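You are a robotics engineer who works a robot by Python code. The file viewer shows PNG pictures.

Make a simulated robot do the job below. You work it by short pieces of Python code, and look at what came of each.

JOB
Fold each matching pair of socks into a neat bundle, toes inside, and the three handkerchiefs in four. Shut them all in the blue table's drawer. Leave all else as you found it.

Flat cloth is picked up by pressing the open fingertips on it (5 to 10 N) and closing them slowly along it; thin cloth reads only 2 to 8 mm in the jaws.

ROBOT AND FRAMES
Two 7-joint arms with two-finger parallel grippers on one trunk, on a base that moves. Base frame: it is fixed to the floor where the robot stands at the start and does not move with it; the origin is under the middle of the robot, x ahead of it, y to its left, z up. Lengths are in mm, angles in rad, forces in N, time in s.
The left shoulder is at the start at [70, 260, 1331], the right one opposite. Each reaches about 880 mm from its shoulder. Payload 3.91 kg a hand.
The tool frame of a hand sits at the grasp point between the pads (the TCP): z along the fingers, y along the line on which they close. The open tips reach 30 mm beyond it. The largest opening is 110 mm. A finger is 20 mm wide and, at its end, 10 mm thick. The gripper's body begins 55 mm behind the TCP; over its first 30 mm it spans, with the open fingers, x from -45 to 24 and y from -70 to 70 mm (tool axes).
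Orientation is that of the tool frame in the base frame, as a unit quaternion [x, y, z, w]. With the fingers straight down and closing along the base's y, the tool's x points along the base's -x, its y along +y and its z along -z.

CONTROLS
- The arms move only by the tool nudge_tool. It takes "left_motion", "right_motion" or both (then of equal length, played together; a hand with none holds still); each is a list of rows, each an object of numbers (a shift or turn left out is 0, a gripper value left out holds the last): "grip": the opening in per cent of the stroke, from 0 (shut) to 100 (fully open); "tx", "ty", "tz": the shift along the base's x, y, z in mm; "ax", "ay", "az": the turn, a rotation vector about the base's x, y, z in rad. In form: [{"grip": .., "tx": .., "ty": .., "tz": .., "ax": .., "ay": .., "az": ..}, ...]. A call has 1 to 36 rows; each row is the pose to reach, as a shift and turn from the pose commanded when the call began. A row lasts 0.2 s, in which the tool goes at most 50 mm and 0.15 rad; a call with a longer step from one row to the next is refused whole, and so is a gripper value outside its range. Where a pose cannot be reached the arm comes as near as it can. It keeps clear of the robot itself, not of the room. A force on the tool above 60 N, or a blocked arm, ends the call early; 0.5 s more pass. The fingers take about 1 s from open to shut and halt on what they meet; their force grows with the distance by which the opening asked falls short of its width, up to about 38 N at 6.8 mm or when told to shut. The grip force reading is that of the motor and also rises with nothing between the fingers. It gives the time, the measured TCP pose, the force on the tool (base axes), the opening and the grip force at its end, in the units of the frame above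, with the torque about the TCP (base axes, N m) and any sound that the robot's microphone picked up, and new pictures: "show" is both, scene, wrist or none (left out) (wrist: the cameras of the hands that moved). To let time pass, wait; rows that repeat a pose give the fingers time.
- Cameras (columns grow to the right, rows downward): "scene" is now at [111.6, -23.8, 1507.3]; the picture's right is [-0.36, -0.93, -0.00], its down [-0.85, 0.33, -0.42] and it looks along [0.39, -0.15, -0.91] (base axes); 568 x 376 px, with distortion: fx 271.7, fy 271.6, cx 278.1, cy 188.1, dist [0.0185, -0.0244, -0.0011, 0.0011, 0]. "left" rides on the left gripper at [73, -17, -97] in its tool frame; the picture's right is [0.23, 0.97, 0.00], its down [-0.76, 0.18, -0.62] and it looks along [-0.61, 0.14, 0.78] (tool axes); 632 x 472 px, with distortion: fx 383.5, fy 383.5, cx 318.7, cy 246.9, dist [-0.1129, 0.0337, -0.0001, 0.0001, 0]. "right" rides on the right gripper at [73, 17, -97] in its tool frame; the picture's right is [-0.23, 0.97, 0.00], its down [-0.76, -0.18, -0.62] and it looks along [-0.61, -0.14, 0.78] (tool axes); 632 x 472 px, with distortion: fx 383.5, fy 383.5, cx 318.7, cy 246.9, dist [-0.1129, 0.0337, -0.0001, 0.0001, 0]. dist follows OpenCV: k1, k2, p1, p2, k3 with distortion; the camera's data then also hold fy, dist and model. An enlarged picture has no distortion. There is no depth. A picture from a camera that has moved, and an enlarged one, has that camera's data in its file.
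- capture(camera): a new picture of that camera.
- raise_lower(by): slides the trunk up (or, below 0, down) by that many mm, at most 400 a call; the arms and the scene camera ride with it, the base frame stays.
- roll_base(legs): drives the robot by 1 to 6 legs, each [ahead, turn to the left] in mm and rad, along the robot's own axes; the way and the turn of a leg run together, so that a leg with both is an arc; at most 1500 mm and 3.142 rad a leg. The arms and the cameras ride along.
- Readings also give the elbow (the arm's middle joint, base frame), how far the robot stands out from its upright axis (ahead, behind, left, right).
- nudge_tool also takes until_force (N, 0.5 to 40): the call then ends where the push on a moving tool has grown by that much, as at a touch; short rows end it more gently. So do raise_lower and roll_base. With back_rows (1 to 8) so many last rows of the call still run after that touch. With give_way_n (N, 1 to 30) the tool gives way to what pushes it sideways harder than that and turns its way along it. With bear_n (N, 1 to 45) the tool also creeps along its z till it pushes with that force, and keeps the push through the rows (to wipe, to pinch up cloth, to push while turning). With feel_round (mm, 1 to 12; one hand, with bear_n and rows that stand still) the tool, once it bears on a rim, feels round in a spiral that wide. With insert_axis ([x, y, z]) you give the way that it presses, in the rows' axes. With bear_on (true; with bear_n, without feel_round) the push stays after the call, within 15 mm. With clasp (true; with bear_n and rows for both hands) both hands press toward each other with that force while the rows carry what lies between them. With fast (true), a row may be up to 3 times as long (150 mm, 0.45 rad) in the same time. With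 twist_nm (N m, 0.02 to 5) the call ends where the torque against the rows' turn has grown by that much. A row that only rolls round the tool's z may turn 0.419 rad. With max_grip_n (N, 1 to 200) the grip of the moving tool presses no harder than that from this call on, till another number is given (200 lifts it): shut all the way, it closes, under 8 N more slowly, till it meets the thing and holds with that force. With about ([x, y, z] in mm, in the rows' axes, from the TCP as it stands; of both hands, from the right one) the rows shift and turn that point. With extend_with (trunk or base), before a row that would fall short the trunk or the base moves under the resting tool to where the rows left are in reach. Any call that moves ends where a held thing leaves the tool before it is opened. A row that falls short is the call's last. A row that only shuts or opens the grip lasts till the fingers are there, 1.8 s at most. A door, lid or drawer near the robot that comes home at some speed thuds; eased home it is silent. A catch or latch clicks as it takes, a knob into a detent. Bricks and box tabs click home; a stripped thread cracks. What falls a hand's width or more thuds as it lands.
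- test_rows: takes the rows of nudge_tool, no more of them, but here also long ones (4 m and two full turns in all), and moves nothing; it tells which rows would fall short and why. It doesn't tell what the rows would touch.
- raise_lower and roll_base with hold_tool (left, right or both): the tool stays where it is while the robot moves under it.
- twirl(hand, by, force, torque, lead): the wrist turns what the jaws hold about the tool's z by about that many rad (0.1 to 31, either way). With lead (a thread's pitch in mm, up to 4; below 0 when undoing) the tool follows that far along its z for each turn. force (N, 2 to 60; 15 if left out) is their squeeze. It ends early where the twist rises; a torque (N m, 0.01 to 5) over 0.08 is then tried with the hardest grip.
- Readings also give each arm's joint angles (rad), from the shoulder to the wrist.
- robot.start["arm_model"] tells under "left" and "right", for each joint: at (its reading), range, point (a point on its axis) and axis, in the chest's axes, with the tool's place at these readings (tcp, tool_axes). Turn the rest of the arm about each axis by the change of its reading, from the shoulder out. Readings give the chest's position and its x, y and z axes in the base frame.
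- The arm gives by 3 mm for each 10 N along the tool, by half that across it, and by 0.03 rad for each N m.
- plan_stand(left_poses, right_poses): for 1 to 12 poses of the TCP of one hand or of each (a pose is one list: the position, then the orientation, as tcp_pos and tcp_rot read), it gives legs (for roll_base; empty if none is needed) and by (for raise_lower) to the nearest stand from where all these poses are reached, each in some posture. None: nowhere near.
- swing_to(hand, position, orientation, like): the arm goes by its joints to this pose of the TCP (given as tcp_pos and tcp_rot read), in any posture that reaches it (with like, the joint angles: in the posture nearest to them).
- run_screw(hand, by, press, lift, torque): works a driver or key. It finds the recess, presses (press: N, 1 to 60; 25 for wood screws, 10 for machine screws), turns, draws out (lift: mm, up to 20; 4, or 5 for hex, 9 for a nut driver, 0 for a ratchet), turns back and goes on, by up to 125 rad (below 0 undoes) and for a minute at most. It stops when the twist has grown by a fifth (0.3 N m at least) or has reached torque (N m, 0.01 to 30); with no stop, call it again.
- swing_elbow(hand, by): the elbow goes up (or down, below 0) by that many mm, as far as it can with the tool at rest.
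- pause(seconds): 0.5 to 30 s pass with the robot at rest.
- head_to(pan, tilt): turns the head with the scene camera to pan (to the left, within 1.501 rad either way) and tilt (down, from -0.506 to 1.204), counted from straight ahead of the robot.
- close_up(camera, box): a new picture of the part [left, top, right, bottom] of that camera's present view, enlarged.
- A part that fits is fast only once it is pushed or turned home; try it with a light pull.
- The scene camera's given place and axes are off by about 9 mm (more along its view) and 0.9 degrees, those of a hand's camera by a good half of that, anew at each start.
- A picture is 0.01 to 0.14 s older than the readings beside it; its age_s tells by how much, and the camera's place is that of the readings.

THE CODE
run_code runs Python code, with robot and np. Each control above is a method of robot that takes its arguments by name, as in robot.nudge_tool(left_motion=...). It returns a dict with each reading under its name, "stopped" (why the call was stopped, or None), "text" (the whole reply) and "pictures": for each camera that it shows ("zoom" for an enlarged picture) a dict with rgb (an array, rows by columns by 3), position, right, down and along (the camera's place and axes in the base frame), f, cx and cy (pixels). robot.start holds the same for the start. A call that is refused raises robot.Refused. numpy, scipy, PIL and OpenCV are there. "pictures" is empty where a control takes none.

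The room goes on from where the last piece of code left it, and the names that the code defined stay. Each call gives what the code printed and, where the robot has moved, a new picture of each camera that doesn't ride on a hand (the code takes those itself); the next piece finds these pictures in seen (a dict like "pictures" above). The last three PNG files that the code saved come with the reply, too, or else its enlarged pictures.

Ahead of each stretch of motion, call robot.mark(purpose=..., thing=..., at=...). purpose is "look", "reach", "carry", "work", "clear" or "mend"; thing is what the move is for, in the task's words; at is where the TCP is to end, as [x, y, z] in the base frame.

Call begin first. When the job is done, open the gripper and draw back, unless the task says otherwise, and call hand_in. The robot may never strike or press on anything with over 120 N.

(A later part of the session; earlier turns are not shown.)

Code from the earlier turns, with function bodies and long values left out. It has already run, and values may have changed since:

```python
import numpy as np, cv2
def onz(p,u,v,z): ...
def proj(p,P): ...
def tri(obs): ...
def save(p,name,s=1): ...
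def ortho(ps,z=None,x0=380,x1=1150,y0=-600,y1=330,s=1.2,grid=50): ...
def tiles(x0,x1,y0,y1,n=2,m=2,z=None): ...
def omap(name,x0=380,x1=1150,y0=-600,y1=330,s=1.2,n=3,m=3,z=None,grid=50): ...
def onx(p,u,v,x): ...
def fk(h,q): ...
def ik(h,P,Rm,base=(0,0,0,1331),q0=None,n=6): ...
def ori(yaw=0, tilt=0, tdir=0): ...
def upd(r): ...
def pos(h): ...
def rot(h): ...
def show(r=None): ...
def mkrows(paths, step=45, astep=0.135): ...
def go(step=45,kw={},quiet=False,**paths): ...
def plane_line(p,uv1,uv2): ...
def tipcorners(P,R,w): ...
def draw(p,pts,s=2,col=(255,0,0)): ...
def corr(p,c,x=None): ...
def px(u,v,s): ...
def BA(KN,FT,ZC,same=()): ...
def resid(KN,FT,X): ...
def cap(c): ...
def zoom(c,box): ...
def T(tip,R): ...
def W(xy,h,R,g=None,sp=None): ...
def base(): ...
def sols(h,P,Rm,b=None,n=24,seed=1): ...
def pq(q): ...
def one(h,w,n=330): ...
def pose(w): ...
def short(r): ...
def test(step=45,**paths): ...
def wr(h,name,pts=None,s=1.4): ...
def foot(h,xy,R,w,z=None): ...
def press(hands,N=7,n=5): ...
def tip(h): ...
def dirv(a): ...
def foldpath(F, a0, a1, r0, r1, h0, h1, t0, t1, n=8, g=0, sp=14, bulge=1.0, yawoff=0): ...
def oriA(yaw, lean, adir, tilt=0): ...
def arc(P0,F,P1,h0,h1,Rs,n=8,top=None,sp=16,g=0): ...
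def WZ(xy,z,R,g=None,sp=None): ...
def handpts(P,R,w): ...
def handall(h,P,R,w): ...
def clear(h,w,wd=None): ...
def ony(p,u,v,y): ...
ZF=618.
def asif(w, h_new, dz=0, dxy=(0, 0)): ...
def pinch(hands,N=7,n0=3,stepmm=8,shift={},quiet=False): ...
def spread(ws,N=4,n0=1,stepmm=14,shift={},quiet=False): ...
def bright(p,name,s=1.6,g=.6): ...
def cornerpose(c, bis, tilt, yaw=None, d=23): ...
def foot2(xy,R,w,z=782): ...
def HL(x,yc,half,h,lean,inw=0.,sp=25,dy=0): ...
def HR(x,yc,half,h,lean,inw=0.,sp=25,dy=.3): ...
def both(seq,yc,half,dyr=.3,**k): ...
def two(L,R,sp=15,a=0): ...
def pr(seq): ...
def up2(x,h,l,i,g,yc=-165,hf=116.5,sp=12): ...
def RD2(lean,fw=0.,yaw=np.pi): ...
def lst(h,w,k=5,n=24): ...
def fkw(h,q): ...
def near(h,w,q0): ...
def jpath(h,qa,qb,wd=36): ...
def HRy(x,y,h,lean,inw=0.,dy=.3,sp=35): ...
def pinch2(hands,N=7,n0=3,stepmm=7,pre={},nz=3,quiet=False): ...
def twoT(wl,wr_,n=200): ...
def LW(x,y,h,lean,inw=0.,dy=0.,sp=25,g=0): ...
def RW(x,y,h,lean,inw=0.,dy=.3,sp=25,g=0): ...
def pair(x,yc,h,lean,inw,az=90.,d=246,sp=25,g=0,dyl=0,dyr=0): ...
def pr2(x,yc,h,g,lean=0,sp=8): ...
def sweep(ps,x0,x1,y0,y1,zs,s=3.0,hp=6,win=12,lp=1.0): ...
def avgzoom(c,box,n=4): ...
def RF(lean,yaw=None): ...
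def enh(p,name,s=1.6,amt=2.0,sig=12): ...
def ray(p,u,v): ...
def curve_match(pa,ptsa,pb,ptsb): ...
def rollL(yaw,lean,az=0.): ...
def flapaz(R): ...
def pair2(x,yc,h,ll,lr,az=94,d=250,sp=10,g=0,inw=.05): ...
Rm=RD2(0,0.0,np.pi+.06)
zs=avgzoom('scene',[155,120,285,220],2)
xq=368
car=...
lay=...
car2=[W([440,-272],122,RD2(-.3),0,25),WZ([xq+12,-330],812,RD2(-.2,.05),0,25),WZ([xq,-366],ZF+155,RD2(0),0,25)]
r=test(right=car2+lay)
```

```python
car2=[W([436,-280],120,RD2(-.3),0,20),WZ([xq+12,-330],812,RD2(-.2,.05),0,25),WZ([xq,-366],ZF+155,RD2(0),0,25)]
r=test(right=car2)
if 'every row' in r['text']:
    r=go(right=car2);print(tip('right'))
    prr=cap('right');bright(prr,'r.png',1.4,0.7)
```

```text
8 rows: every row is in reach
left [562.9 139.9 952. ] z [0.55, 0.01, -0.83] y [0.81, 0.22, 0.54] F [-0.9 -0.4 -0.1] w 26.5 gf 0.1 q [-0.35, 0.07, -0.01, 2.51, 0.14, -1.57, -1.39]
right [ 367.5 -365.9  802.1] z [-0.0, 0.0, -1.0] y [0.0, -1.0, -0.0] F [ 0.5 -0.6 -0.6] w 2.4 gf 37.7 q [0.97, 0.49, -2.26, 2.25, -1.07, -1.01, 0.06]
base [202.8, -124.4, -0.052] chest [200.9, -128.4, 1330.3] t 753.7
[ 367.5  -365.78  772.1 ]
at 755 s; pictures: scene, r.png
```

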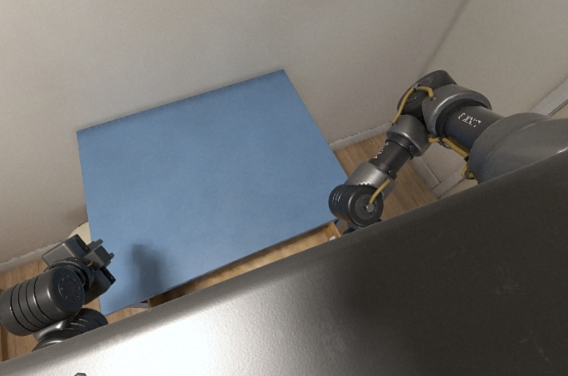

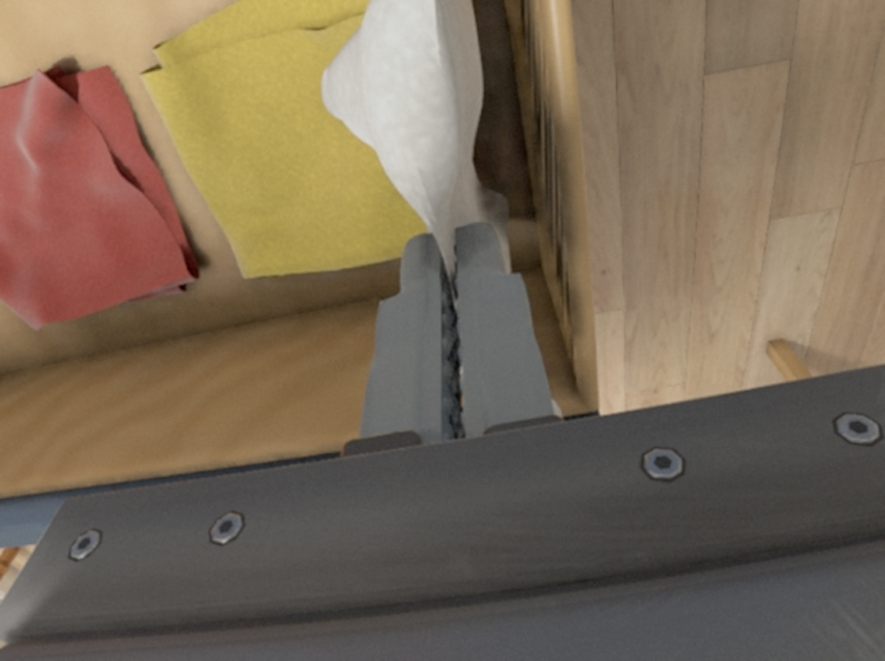

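```python
lay=[WZ([xq,-362],ZF+138,RD2(.05),0,12),WZ([xq,-346],ZF+118,RD2(.12),0,12),WZ([xq,-318],ZF+90,RD2(.24),0,14)]
r=test(right=lay)
if 'every row' in r['text']:
    robot.mark(purpose='carry',thing='white handkerchief (lay it folded on the yellow one)',at=[xq,-245,672])
    r=go(right=lay);print(tip('right'))
    prr=cap('right');bright(prr,'r.png',1.4,0.7)
```

```text
9 rows: every row is in reach
left [563.6 141.  951.8] z [0.55, 0.01, -0.83] y [0.81, 0.22, 0.54] F [-0.6 -0.6 -0.1] w 26.5 gf 0.1 q [-0.35, 0.07, -0.01, 2.51, 0.14, -1.57, -1.39]
right [ 368.3 -310.   737.3] z [-0.0, -0.24, -0.97] y [0.0, -0.97, 0.24] F [ 0.7 -0.4 -0.7] w 2.4 gf 37.8 q [0.87, 0.06, -2.32, 1.87, -1.35, -0.81, 0.46]
base [202.8, -124.4, -0.052] chest [201.7, -127.0, 1330.4] t 757.5
[ 368.19 -317.15  708.16]
at 758 s; pictures: scene, r.png
```

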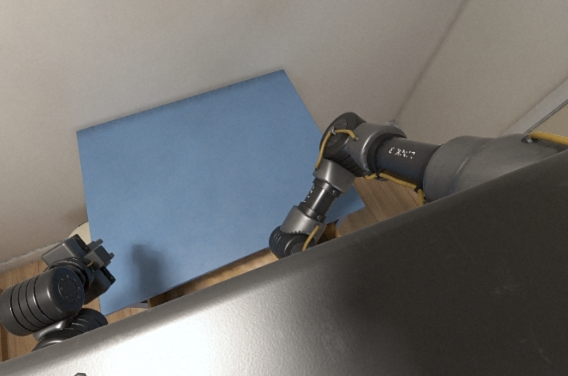

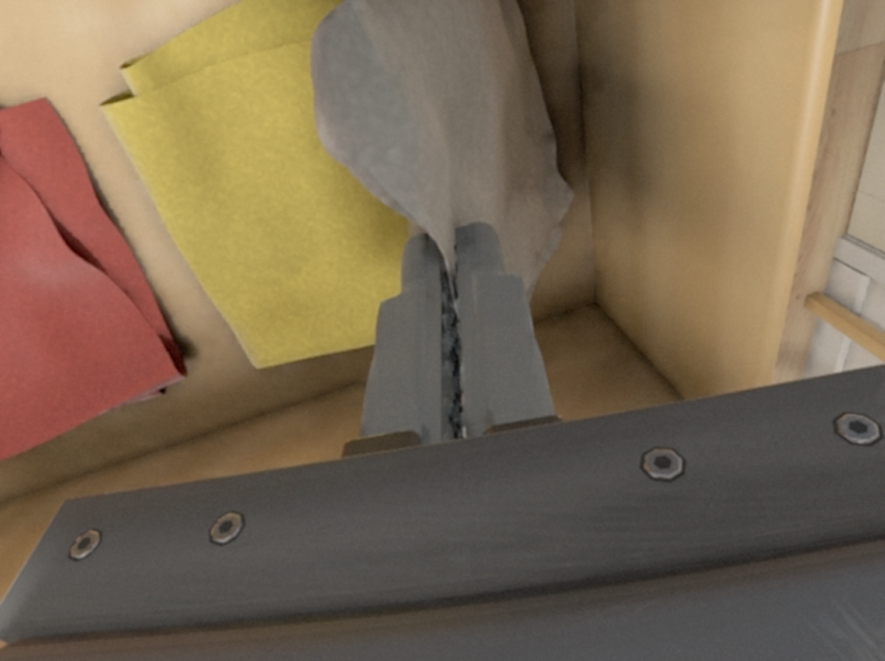

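```python
lay=[WZ([xq,-290],ZF+68,RD2(.33),0,12),WZ([xq,-268],ZF+50,RD2(.4),0,12)]
r=test(right=lay)
if 'every row' in r['text']:
    r=go(right=lay);print(tip('right'))
    prr=cap('right');bright(prr,'r.png',1.4,0.7)
```

```text
7 rows: every row is in reach
left [563.3 140.4 952. ] z [0.55, 0.01, -0.83] y [0.81, 0.22, 0.54] F [-0.8 -0.5  0.4] w 26.5 gf 0.1 q [-0.35, 0.07, -0.01, 2.51, 0.14, -1.57, -1.39]
right [ 368.  -256.3  696.5] z [0.0, -0.39, -0.92] y [-0.0, -0.92, 0.39] F [ 0.3 -0.5 -0.5] w 2.4 gf 38.1 q [0.77, -0.19, -2.38, 1.48, -1.38, -0.62, 0.43]
base [202.8, -124.4, -0.052] chest [201.4, -127.8, 1331.6] t 759.6
[ 368.12 -267.95  668.85]
at 760 s; pictures: scene, r.png
```

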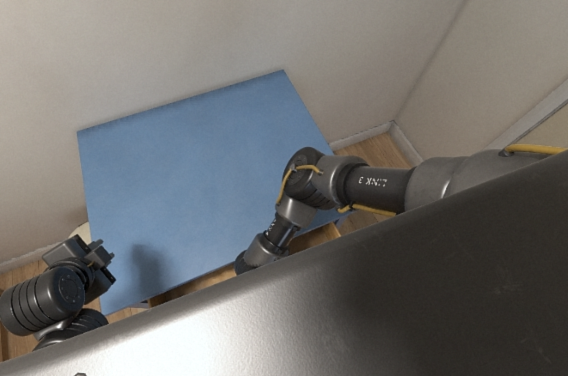

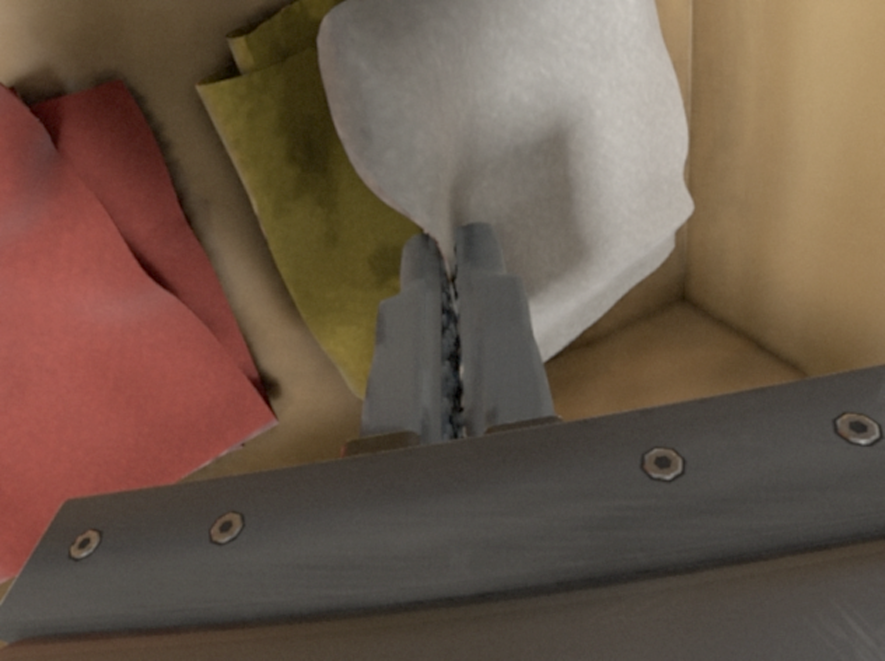

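```python
lay=[WZ([xq,-250],ZF+26,RD2(.45),0,10)]
rel=[WZ([xq,-247],ZF+24,RD2(.45),9,10),WZ([xq,-239],ZF+24,RD2(.42),17,10),WZ([xq,-212],ZF+24,RD2(.25),20,10),WZ([xq+2,-205],ZF+70,RD2(.12),20,20),WZ([xq+14,-240],ZF+150,RD2(-.05,.03),26,30)]
r=test(right=lay+rel)
print([min(clear('right',w).items(),key=lambda kv:kv[1]) for w in rel])
if 'every row' in r['text']:
    r=go(right=lay,quiet=True)
    p0=cap('right');bright(p0,'r0.png',1.2,0.7)
    robot.mark(purpose='clear',thing='white handkerchief',at=[xq+14,-240,798])
    r=go(right=rel);print(tip('right'))
    pA=cap('right');bright(pA,'r.png',1.4,0.7)
```

```text
16 rows: every row is in reach
[('top', 18), ('floor', 16), ('top', 18), ('top', 21), ('top', 87)]
left [563.2 140.3 952. ] z [0.55, 0.01, -0.83] y [0.81, 0.22, 0.54] F [-0.7 -1.   0.2] w 26.5 gf 0.1 q [-0.35, 0.07, -0.01, 2.51, 0.14, -1.57, -1.39]
right [ 381.  -241.6  798.3] z [0.03, 0.05, -1.0] y [0.0, -1.0, -0.05] F [ 0.8 -0.3 -0.6] w 26.4 gf 0.1 q [0.95, 0.09, -2.19, 2.11, -1.29, -0.92, 0.46]
base [202.8, -124.4, -0.052] chest [201.4, -127.9, 1330.4] t 764.3
[ 381.9  -240.04  768.35]
at 764 s; pictures: scene, r0.png, r.png
```

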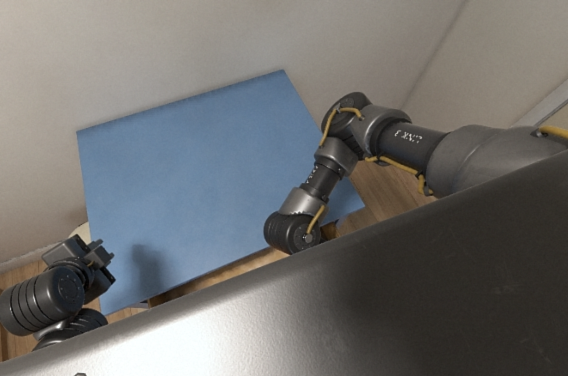

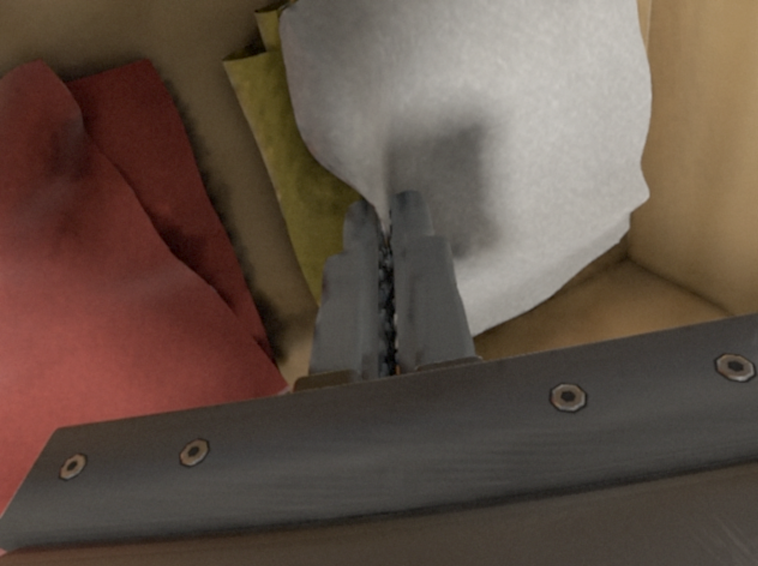

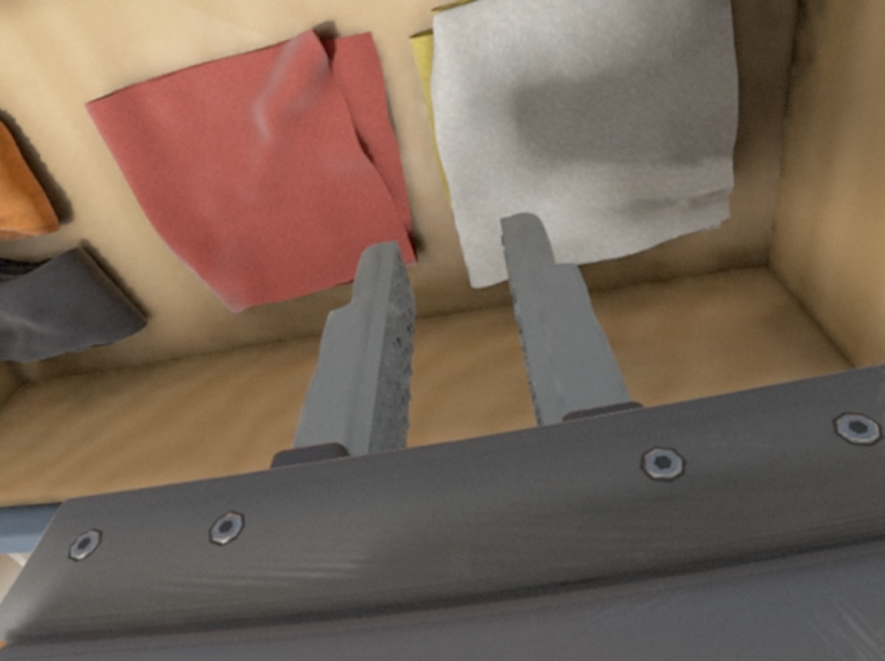

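```python
up=[WZ([420,-215],808,RD2(-.03,.06),34,25)]
r=test(right=up);print([clear('right',w) for w in up])
if 'every row' in r['text']:
    r=go(right=up)
    pB=cap('right');bright(pB,'r.png',1.4,0.8)
    o=ortho([pB],ZF+18,260,480,-400,-30,2.4,25); save((255*(o/255.)**.8).astype(np.uint8),'o.png')
    zs_=np.arange(612,665,1.5)
    H,S=sweep([pA,pB],290,440,-380,-210,zs_,s=2.0,hp=6,win=14,lp=1.2)
    print((H[10::24,10::24]-616).round().astype(int)); print((S[10::24,10::24]*10).round().astype(int))
```

```text
3 rows: every row is in reach
[{'top': 56, 'front': 153, 'lside': 326, 'rside': 168, 'floor': 189}]
left [563.3 140.4 951.9] z [0.55, 0.01, -0.83] y [0.81, 0.22, 0.54] F [-0.7 -0.5  0.2] w 26.5 gf 0.1 q [-0.35, 0.07, -0.01, 2.51, 0.14, -1.57, -1.39]
right [ 417.8 -215.9  837.8] z [0.06, 0.03, -1.0] y [0.0, -1.0, -0.03] F [ 0.6 -0.7 -0.3] w 34.3 gf 0.1 q [1.15, -0.08, -2.24, 2.15, -1.29, -0.76, 0.66]
base [202.8, -124.4, -0.052] chest [201.5, -127.7, 1330.9] t 765.3
[[ 4 11 36 32  4 -4 48 34 48 35 -2 48 38 17]
 [ 4 12 18 17 -4 -4 32 18 48 23 -2 48 29 14]
 [26 20 22 23 18 18 18 17 20 23 20 48 20  0]
 [28 26 26 23 17 16 17 28 24 23 22 46 20  0]
 [24 28 26 22 16 16 22 24 24 23 28 32 20  2]
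 [22 23 20 14 14 16 18 22 24 24 28 30 24  8]
 [17 22 20  8 12 14 18 20 20 23 24 29 24 12]
 [22 28 35 14 11 17 24 22 22 20 18 48 35 17]
 [23 24 28 48 23 16 20 20 18 14 48 35 29 17]
 [23 24 40 48  8  0 48 48 48 48 46 38 30 17]
 [23 24 35 46 -4 -4 44 32 32 30 30 29 24 14]
 [22 24 22 34 42 48 30 23 18 20 18 18 12  6]
 [47 22  8 48 48 35 23 14 14 12 12 14  0 48]]
[[ 7  5  5  4  3  1  0 -1  0  1  0  0  1  0]
 [ 7  7  7  5  5  0 -1  0  0  1  0  1  2  1]
 [ 8  9  9  6  4  4  4  3  3  2  1  4  4  3]
 [ 8  8  9  7  5  5  5  5  6  6  5  7  8  7]
 [ 6  9  9  6  3  3  4  5  6  6  5  8  9  8]
 [ 6  9  7  6  4  4  6  5  5  6  6  8  9  8]
 [ 7  8  4  2  3  5  4  6  6  6  7  7  9  8]
 [ 7  7  5 -1  2  5  6  7  6  5  5  7  8  8]
 [ 8  8  3  1  2  5  7  7  5  4  5  7  8  8]
 [ 8  8  2  2  3  4  4  7  6  6  7  7  7  7]
 [ 8  8  3  2  3  2  7  9  8  8  9  8  8  7]
 [ 7  7  2  1  2  6  8  9  9  8  9  8  8  7]
 [ 9  7  2  1  2  8  8  9  9  9  8  8  8  8]]
at 765 s; pictures: scene, r.png, o.png
```

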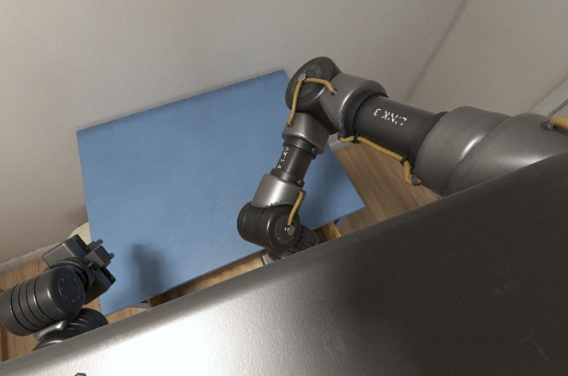

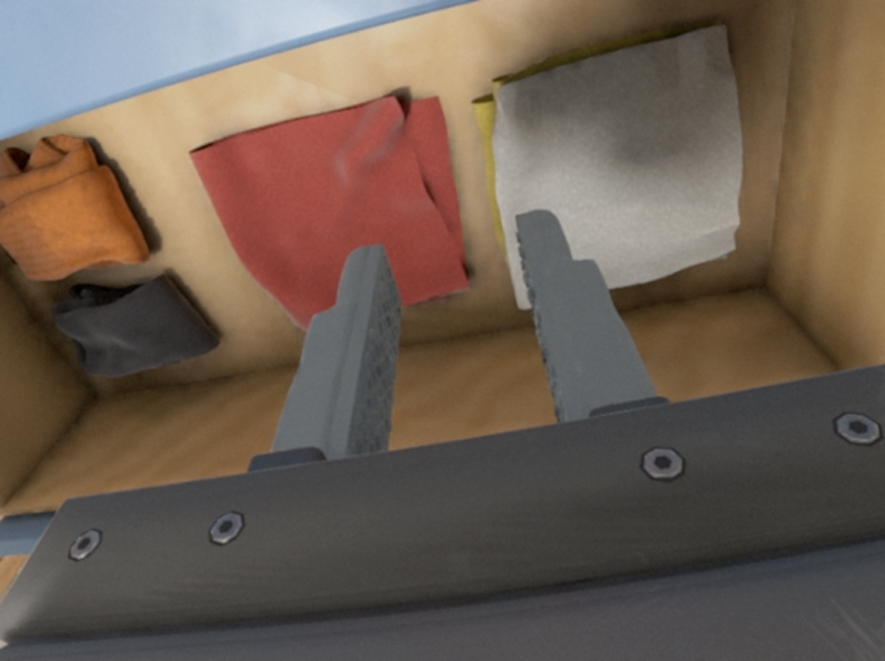

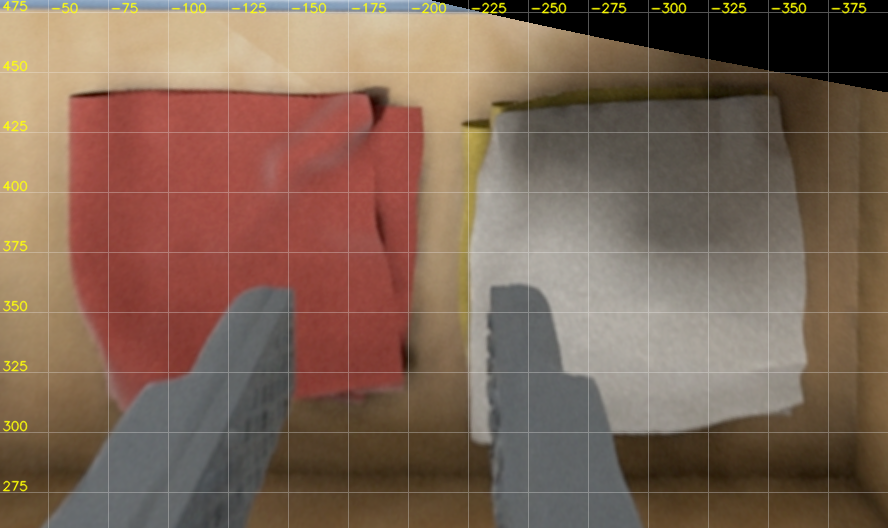

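```python
zB=avgzoom('right',[325,5,555,235],6); bright(zB,'r.png',1.9,0.9)
zS=avgzoom('right',[0,80,175,285],6); bright(zS,'k.png',1.6,0.6)
```

```text
at 765 s; pictures: r.png, k.png
```

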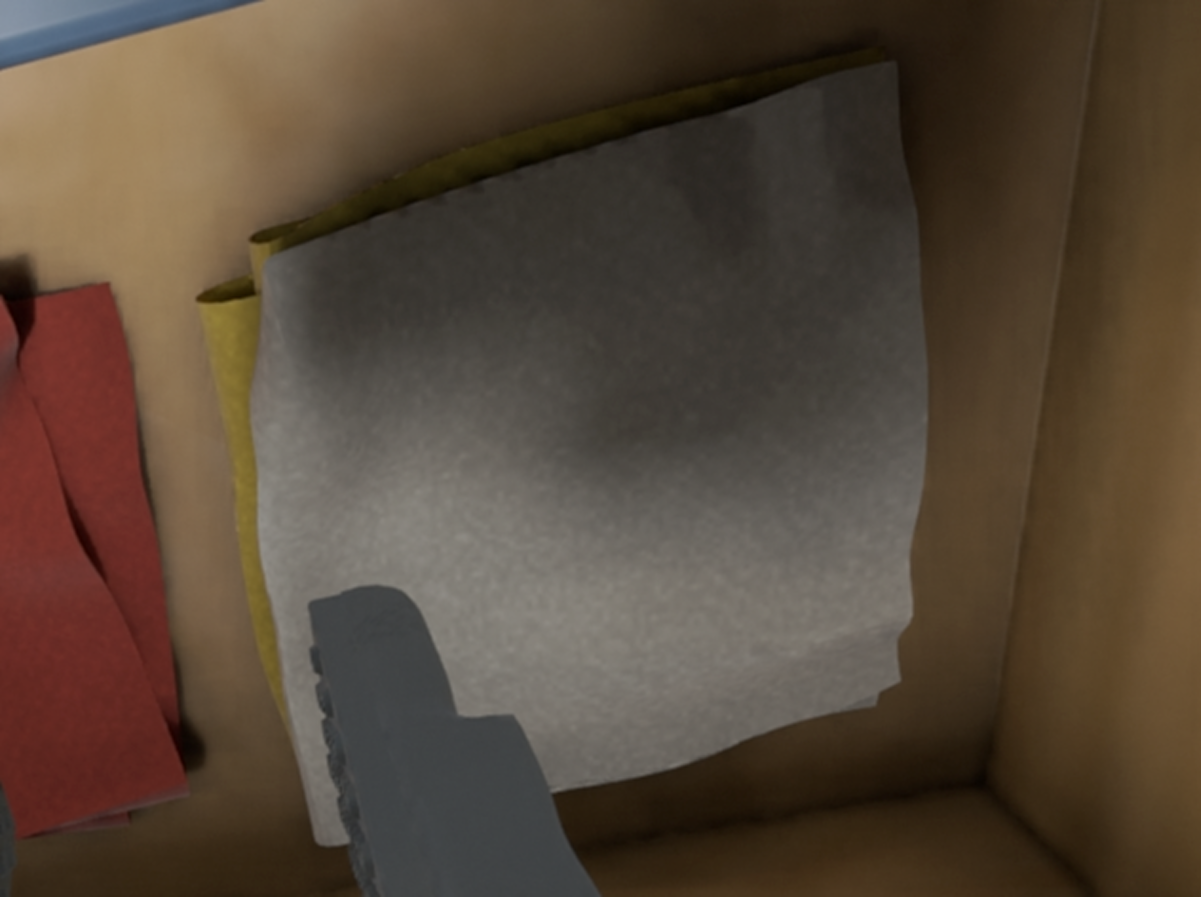

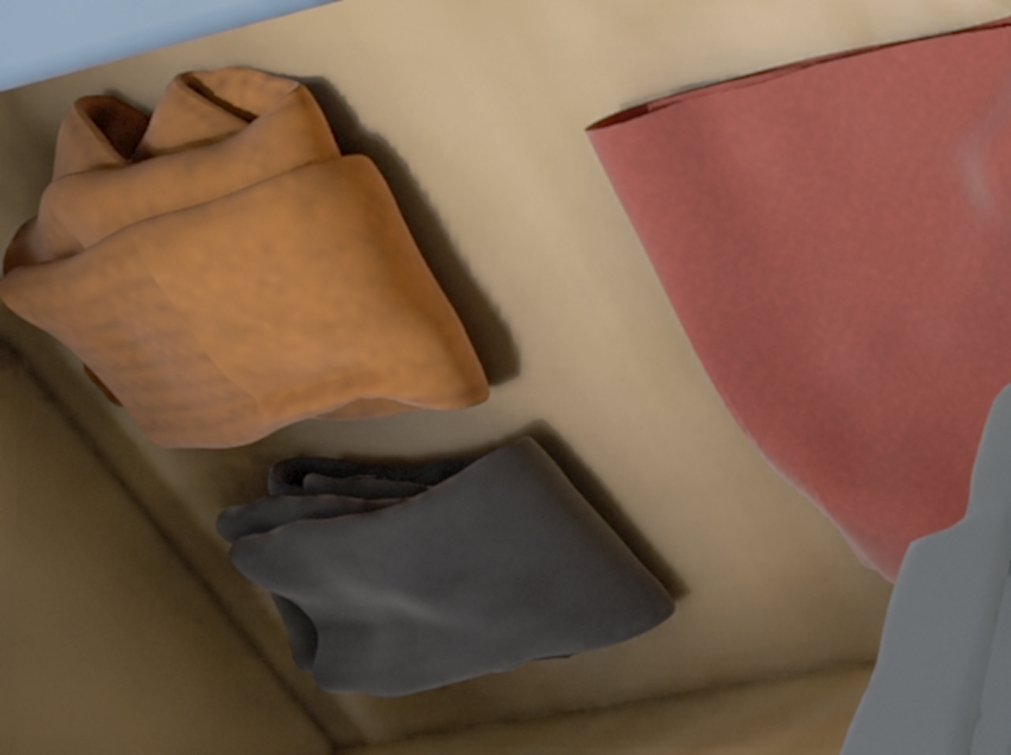

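```python
up=[WZ([415,-275],808,oriA(np.pi-.55,.12,0,.03),20,25)]
r=test(right=up);print([clear('right',w) for w in up])
if 'every row' in r['text']:
    robot.mark(purpose='reach',thing='drawer handle',at=[180,-170,700])
    r=go(right=up)
    pC=cap('right')
    uv=proj(pC,np.array([[445,-220,635],[445,-375,635],[285,-220,635],[285,-375,635]])) if 'proj' in globals() else None
    print(uv); bright(pC,'r.png',1.4,0.8)
```

```text
5 rows: every row is in reach
[{'top': 54, 'front': 140, 'lside': 368, 'rside': 120, 'floor': 188}]
left [563.4 140.3 951.9] z [0.55, 0.01, -0.83] y [0.81, 0.22, 0.54] F [-0.8 -0.6  0. ] w 26.5 gf 0.0 q [-0.35, 0.07, -0.01, 2.51, 0.14, -1.57, -1.39]
right [ 412.5 -275.   837.6] z [0.09, 0.01, -1.0] y [-0.52, -0.85, -0.06] F [ 0.4  0.1 -0.6] w 20.2 gf 0.0 q [1.15, 0.02, -2.33, 2.26, -1.3, -0.89, 1.24]
base [202.8, -124.4, -0.052] chest [201.6, -127.8, 1330.8] t 766.9
[[260.53 108.26]
 [419.49 -55.93]
 [389.28 234.26]
 [542.15 124.83]]
at 767 s; pictures: scene, r.png
```

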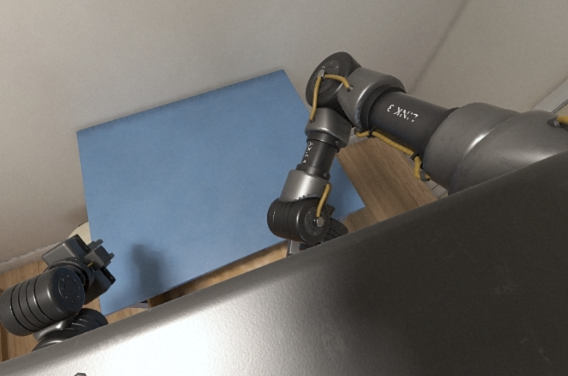

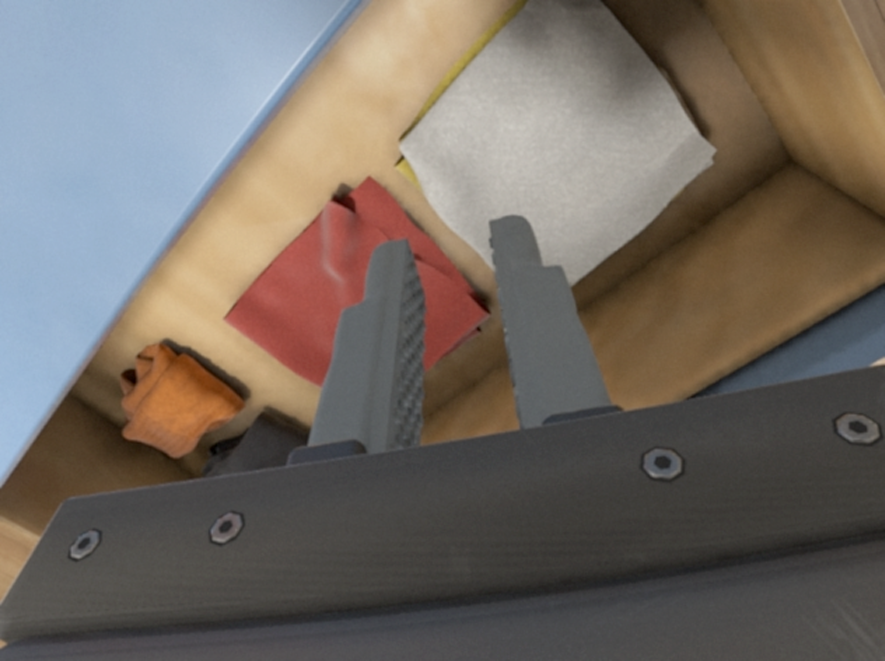

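```python
zC=avgzoom('right',[275,0,525,215],6)
zs_=np.arange(614,660,1.0)
H,S=sweep([zB,zC],290,440,-380,-210,zs_,s=3.0,hp=5,win=12,lp=1.0)
print('y  ',np.arange(-210,-380,-1/3.)[15::30].round().astype(int))
for i in range(15,H.shape[0],30): print(int(440-i/3),(H[i,15::30]-616).round().astype(int),(S[i,15::30]*10).round().astype(int))
Hc=np.clip((H-616)/36*255,0,255).astype(np.uint8);im=cv2.applyColorMap(Hc,cv2.COLORMAP_JET)[:,:,::-1].copy();im[S<.25]=0
save(cv2.resize(im,None,fx=1.5,fy=1.5),'h.png'); bright(zC,'r.png',1.7,0.8)
```

```text
y   [-215 -225 -235 -245 -255 -265 -275 -285 -295 -305 -315 -325 -335 -345 -355 -365 -375]
435 [ 0 10  5 27 23 20 18 19 16 16 16 16 16 21 37 24 13] [6 6 5 6 8 8 8 8 9 8 8 7 6 1 1 0 0]
425 [ 6 10 23 25 23 22 19 18 17 17 14 15 16 -2 25 41 33] [5 4 7 5 5 5 5 5 5 5 4 4 4 1 2 3 0]
415 [ 8 23 23 28 25 23 21 20 20 20 20 19 19 22 20 21 -2] [4 4 7 4 4 5 4 4 4 5 4 2 4 2 5 2 2]
405 [19 28 30 31 26 22 21 22 22 23 23 24 24 24 23 22 19] [4 6 4 4 4 5 5 5 5 5 5 5 5 5 8 7 2]
395 [20 32 32 30 24 21 21 23 25 26 27 26 26 26 26 25 33] [6 7 7 3 3 5 4 5 4 4 5 5 5 4 7 7 3]
385 [15 30 31 23 19 20 22 24 26 27 27 28 27 28 29 28 43] [4 7 5 2 2 4 5 4 3 4 6 4 5 4 7 7 2]
375 [13 27 27 21 19 19 20 23 25 26 28 29 30 30 30 29 -2] [3 8 4 3 4 5 4 3 5 4 4 3 5 3 7 6 2]
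365 [24 26 24 33 17 19 19 21 24 25 26 28 29 30 30 25 42] [4 8 3 1 1 5 5 3 5 5 4 4 5 5 7 5 1]
355 [ 9 26 25 27 10 18 20 22 24 26 27 28 29 29 29 29 -2] [4 8 5 1 6 6 6 4 5 4 4 5 5 6 7 5 3]
345 [26 27 43 11 43 21 24 25 29 30 32 30 29 30 31 29 -2] [3 3 1 2 2 3 4 4 5 4 3 4 5 4 6 4 2]
335 [29  9  5 33 28  6 25 28 30 34 35 35 36 36 32 32 42] [4 1 1 1 0 1 3 3 3 3 2 4 4 5 5 5 2]
325 [-2 -1 35  1 27  6 42 26 29 32 30 30 40 40 27 26 -2] [2 2 3 2 1 3 2 3 3 3 2 2 4 5 4 4 4]
315 [36 27 21 37 22  4  3 41 41 40 35 31 32 33 27 24 -2] [0 2 1 1 2 2 2 6 8 8 7 8 9 9 7 7 3]
305 [24 14  9 22 19 19  2 35 35 35 34 31 28 27 25 23 33] [0 2 2 1 2 1 1 5 7 7 8 8 7 5 5 4 2]
295 [ 9  0  0  1 -2 38 -2 29 31 31 31 32 16 17 32 14 12] [1 3 3 2 2 1 1 1 4 4 5 4 3 5 6 5 8]
at 767 s; pictures: h.png, r.png
```

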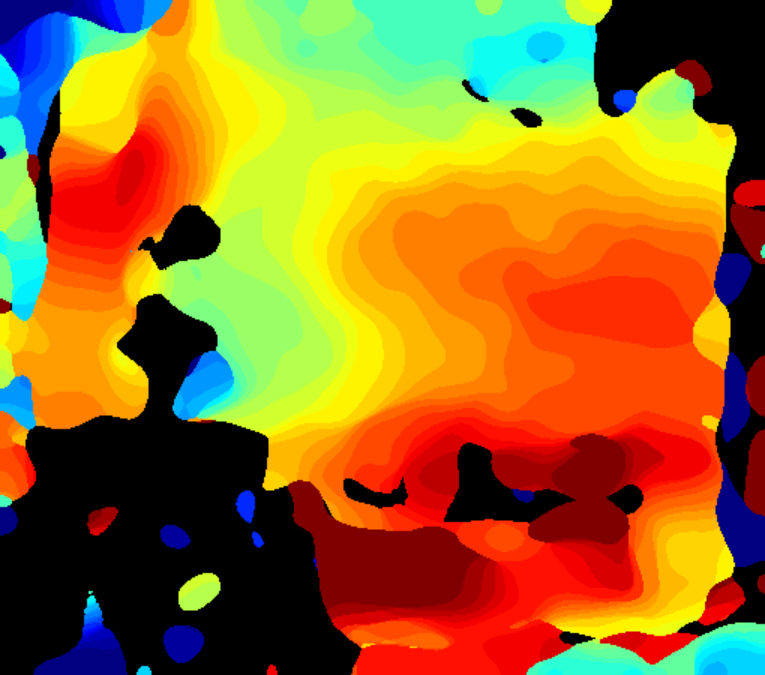

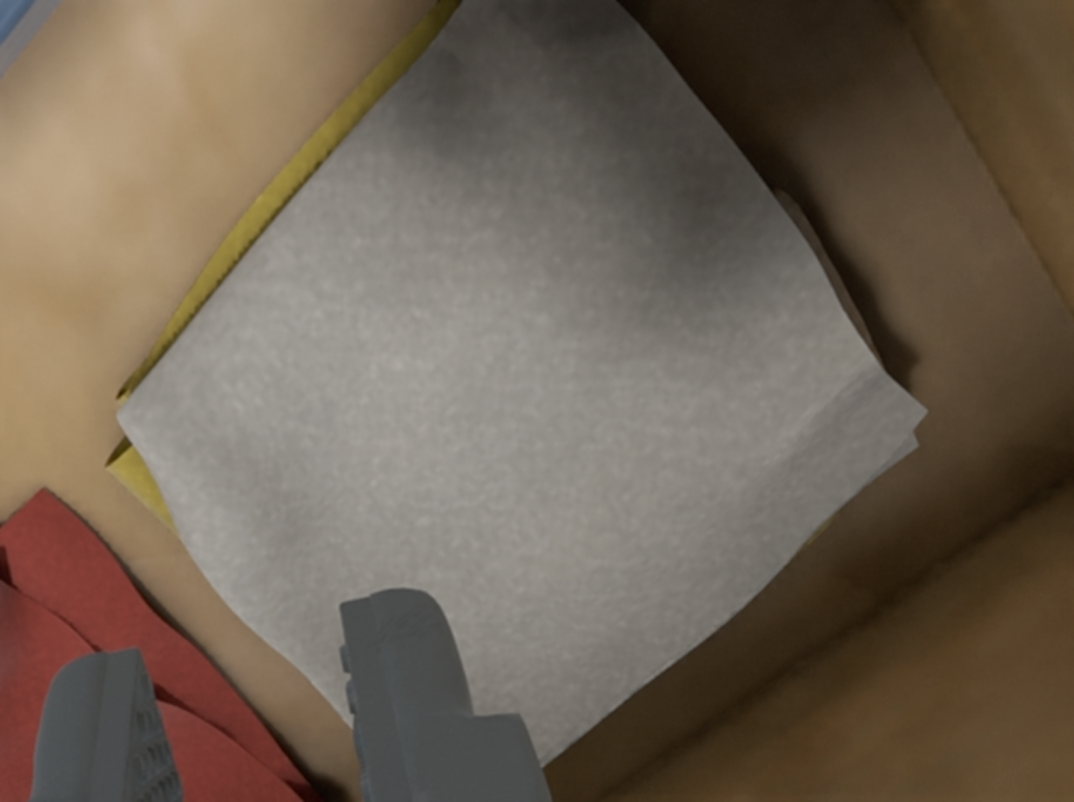

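```python
z1=avgzoom('right',[430,20,525,130],10)
im=z1['rgb'].astype(np.float32);im=np.clip((im/np.percentile(im,99))**.7*255,0,255).astype(np.uint8);save(cv2.resize(im,None,fx=1.8,fy=1.8,interpolation=cv2.INTER_CUBIC),'r.png')
z2=avgzoom('right',[380,0,470,70],10)
im=z2['rgb'].astype(np.float32);im=np.clip((im/np.percentile(im,99))**.6*255,0,255).astype(np.uint8);save(cv2.resize(im,None,fx=1.5,fy=1.5,interpolation=cv2.INTER_CUBIC),'r2.png')
for zz_ in (622,632,642): print(zz_,onz(zC,*px(783,190,1.7),zz_).round(),onz(zC,*px(878,358,1.7),zz_).round())
print(pC['position'])
```

```text
622 [ 367. -366.  622.] [ 325. -363.  622.]
632 [ 370. -365.  632.] [ 329. -362.  632.]
642 [ 373. -363.  642.] [ 333. -361.  642.]
[ 457.55 -324.49  937.22]
at 767 s; pictures: r.png, r2.png
```

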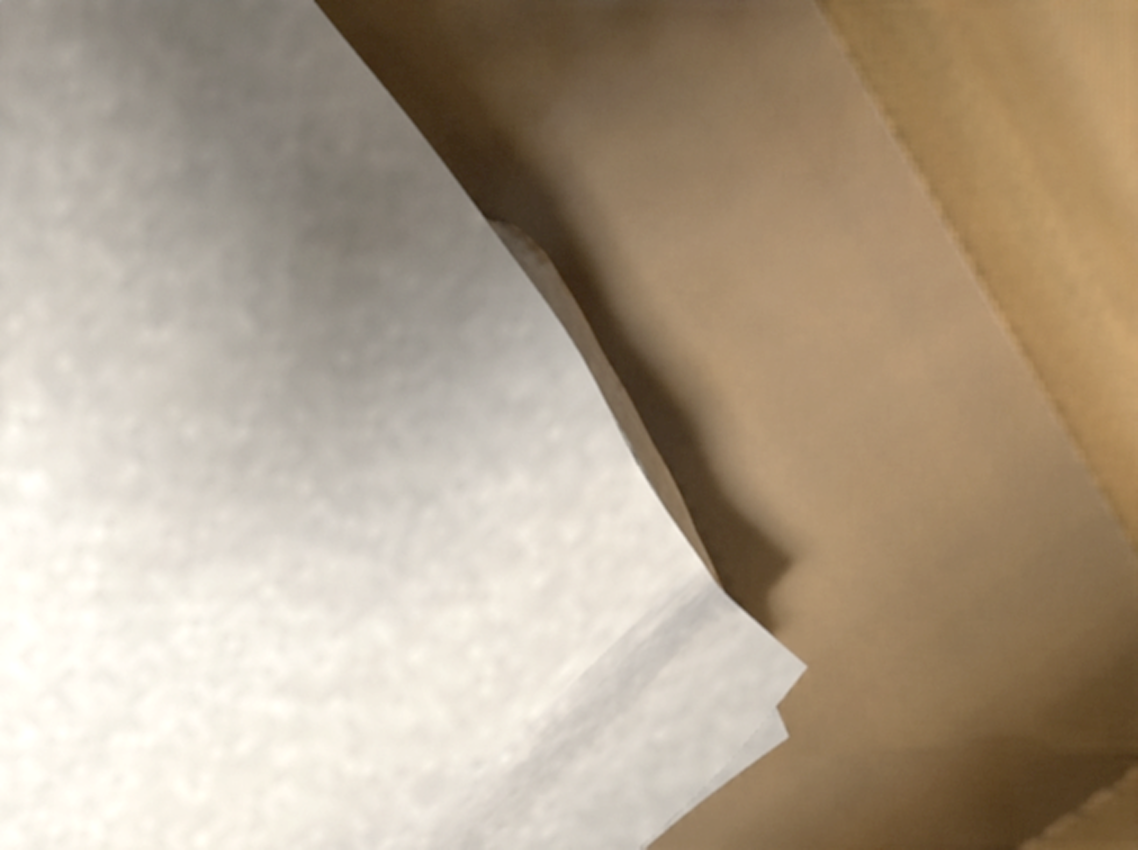

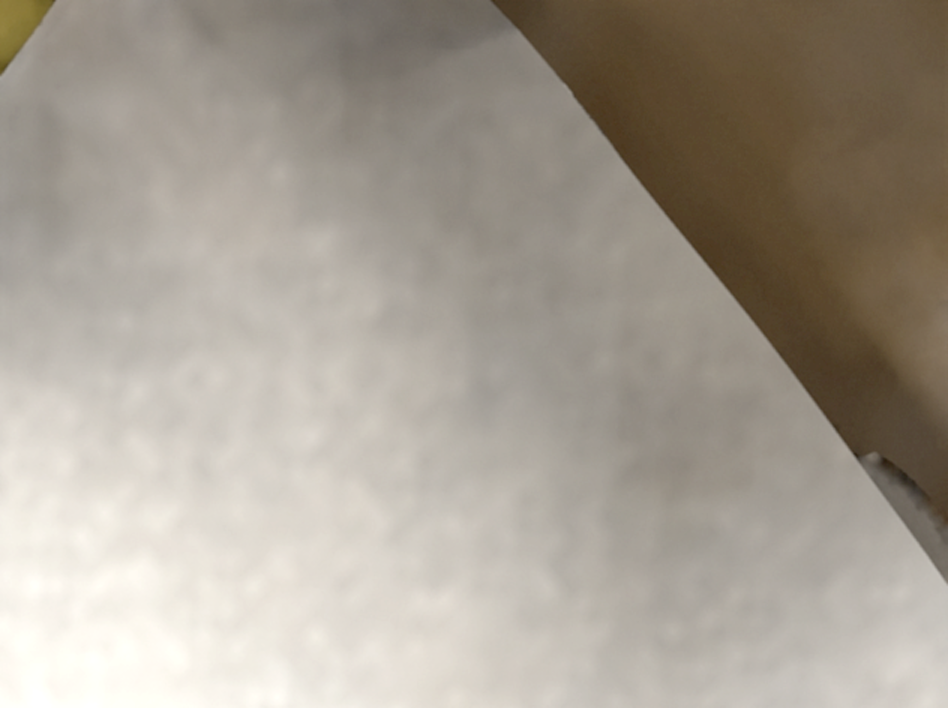

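```python
robot.mark(purpose='reach',thing='drawer handle',at=[208,-264,838])
r=upd(robot.roll_base(legs=[[-205,0]]));show(r);print(r['text'][:200] if r['stopped'] else '')
p=cap('scene');bright(p,'s.png',2,0.85)
```

```text
left [355.7 150.9 952.5] z [0.55, 0.01, -0.83] y [0.81, 0.22, 0.54] F [-1.  -0.7  0.1] w 26.5 gf 0.0 q [-0.35, 0.07, -0.01, 2.51, 0.14, -1.57, -1.39]
right [ 205.3 -264.9  838.3] z [0.09, 0.01, -1.0] y [-0.52, -0.85, -0.06] F [ 0.3 -0.3 -0.6] w 20.2 gf 0.1 q [1.15, 0.02, -2.33, 2.26, -1.3, -0.89, 1.24]
base [-3.8, -116.6, -0.048] chest [-6.5, -117.6, 1330.8] t 768.9
at 769 s; pictures: scene, s.png
```

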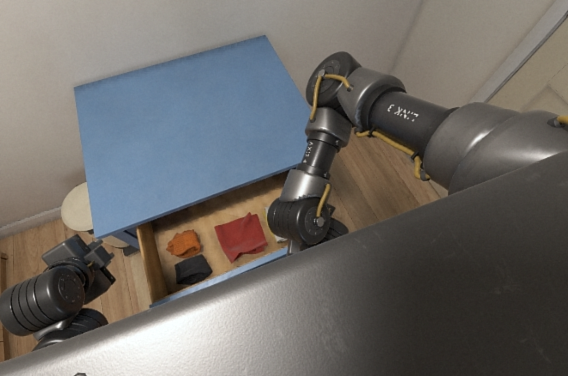

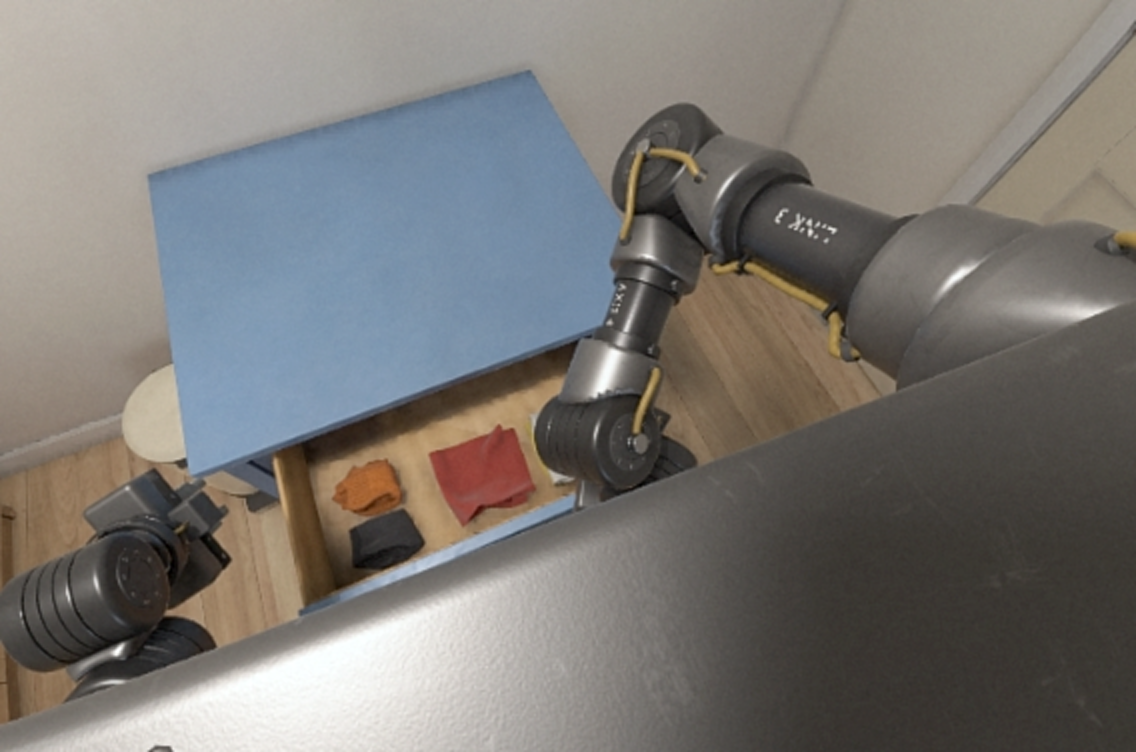

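```python
lk=[WZ([250,-320],806,oriA(np.pi/2+.5,.2,0,.0),14,25),WZ([282,-372],800,oriA(np.pi/2+.05,.28,0,-.05),10,25)]
r=test(right=lk);print([clear('right',w) for w in lk])
if 'every row' in r['text']:
    robot.mark(purpose='look',thing='white handkerchief (check its lower layers before shutting)',at=[274,-370,829])
    r=go(right=lk)
    pD=cap('right');bright(pD,'r.png',1.4,0.7);print(pD['position'])
    print(proj(pD,np.array([[445,-220,635],[445,-375,635],[285,-220,635],[285,-375,635]])))
```

```text
8 rows: every row is in reach
[{'top': 212, 'front': 52, 'lside': 419, 'rside': 91, 'floor': 187}, {'top': 184, 'front': 45, 'lside': 487, 'rside': 58, 'floor': 177}]
left [357.1 150.5 952. ] z [0.55, 0.01, -0.83] y [0.81, 0.22, 0.54] F [-0.5 -0.8  0. ] w 26.5 gf 0.0 q [-0.35, 0.07, -0.01, 2.51, 0.14, -1.57, -1.39]
right [ 274.9 -370.7  828.1] z [0.28, -0.05, -0.96] y [-0.96, -0.05, -0.27] F [ 0.5 -0.4 -0.5] w 10.4 gf 0.0 q [1.13, 0.47, -2.25, 2.22, -1.16, -1.1, 1.66]
base [-3.7, -116.6, -0.048] chest [-4.6, -118.1, 1330.9] t 771.4
[ 238.58 -437.8   920.88]
[[245.1  244.24]
 [194.47  98.37]
 [397.03 247.93]
 [382.46  74.18]]
at 771 s; pictures: scene, r.png
```

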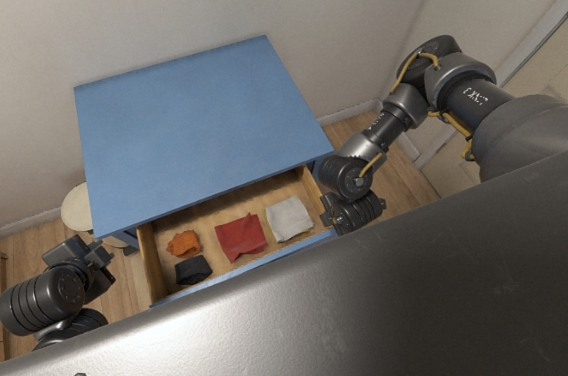

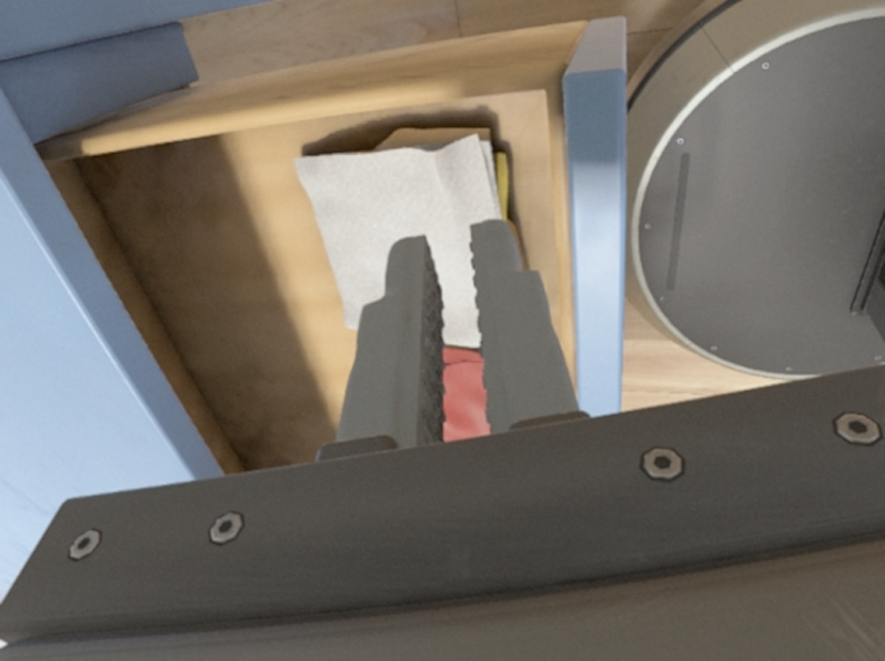

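```python
z1=avgzoom('right',[200,65,380,175],10)
im=z1['rgb'].astype(np.float32);im=np.clip((im/np.percentile(im,99))**.75*255,0,255).astype(np.uint8);save(cv2.resize(im,None,fx=1.9,fy=1.9,interpolation=cv2.INTER_CUBIC),'r.png')
z2=avgzoom('scene',[205,185,325,270],10); bright(z2,'s.png',2.0,0.8)
```

```text
at 771 s; pictures: r.png, s.png
```

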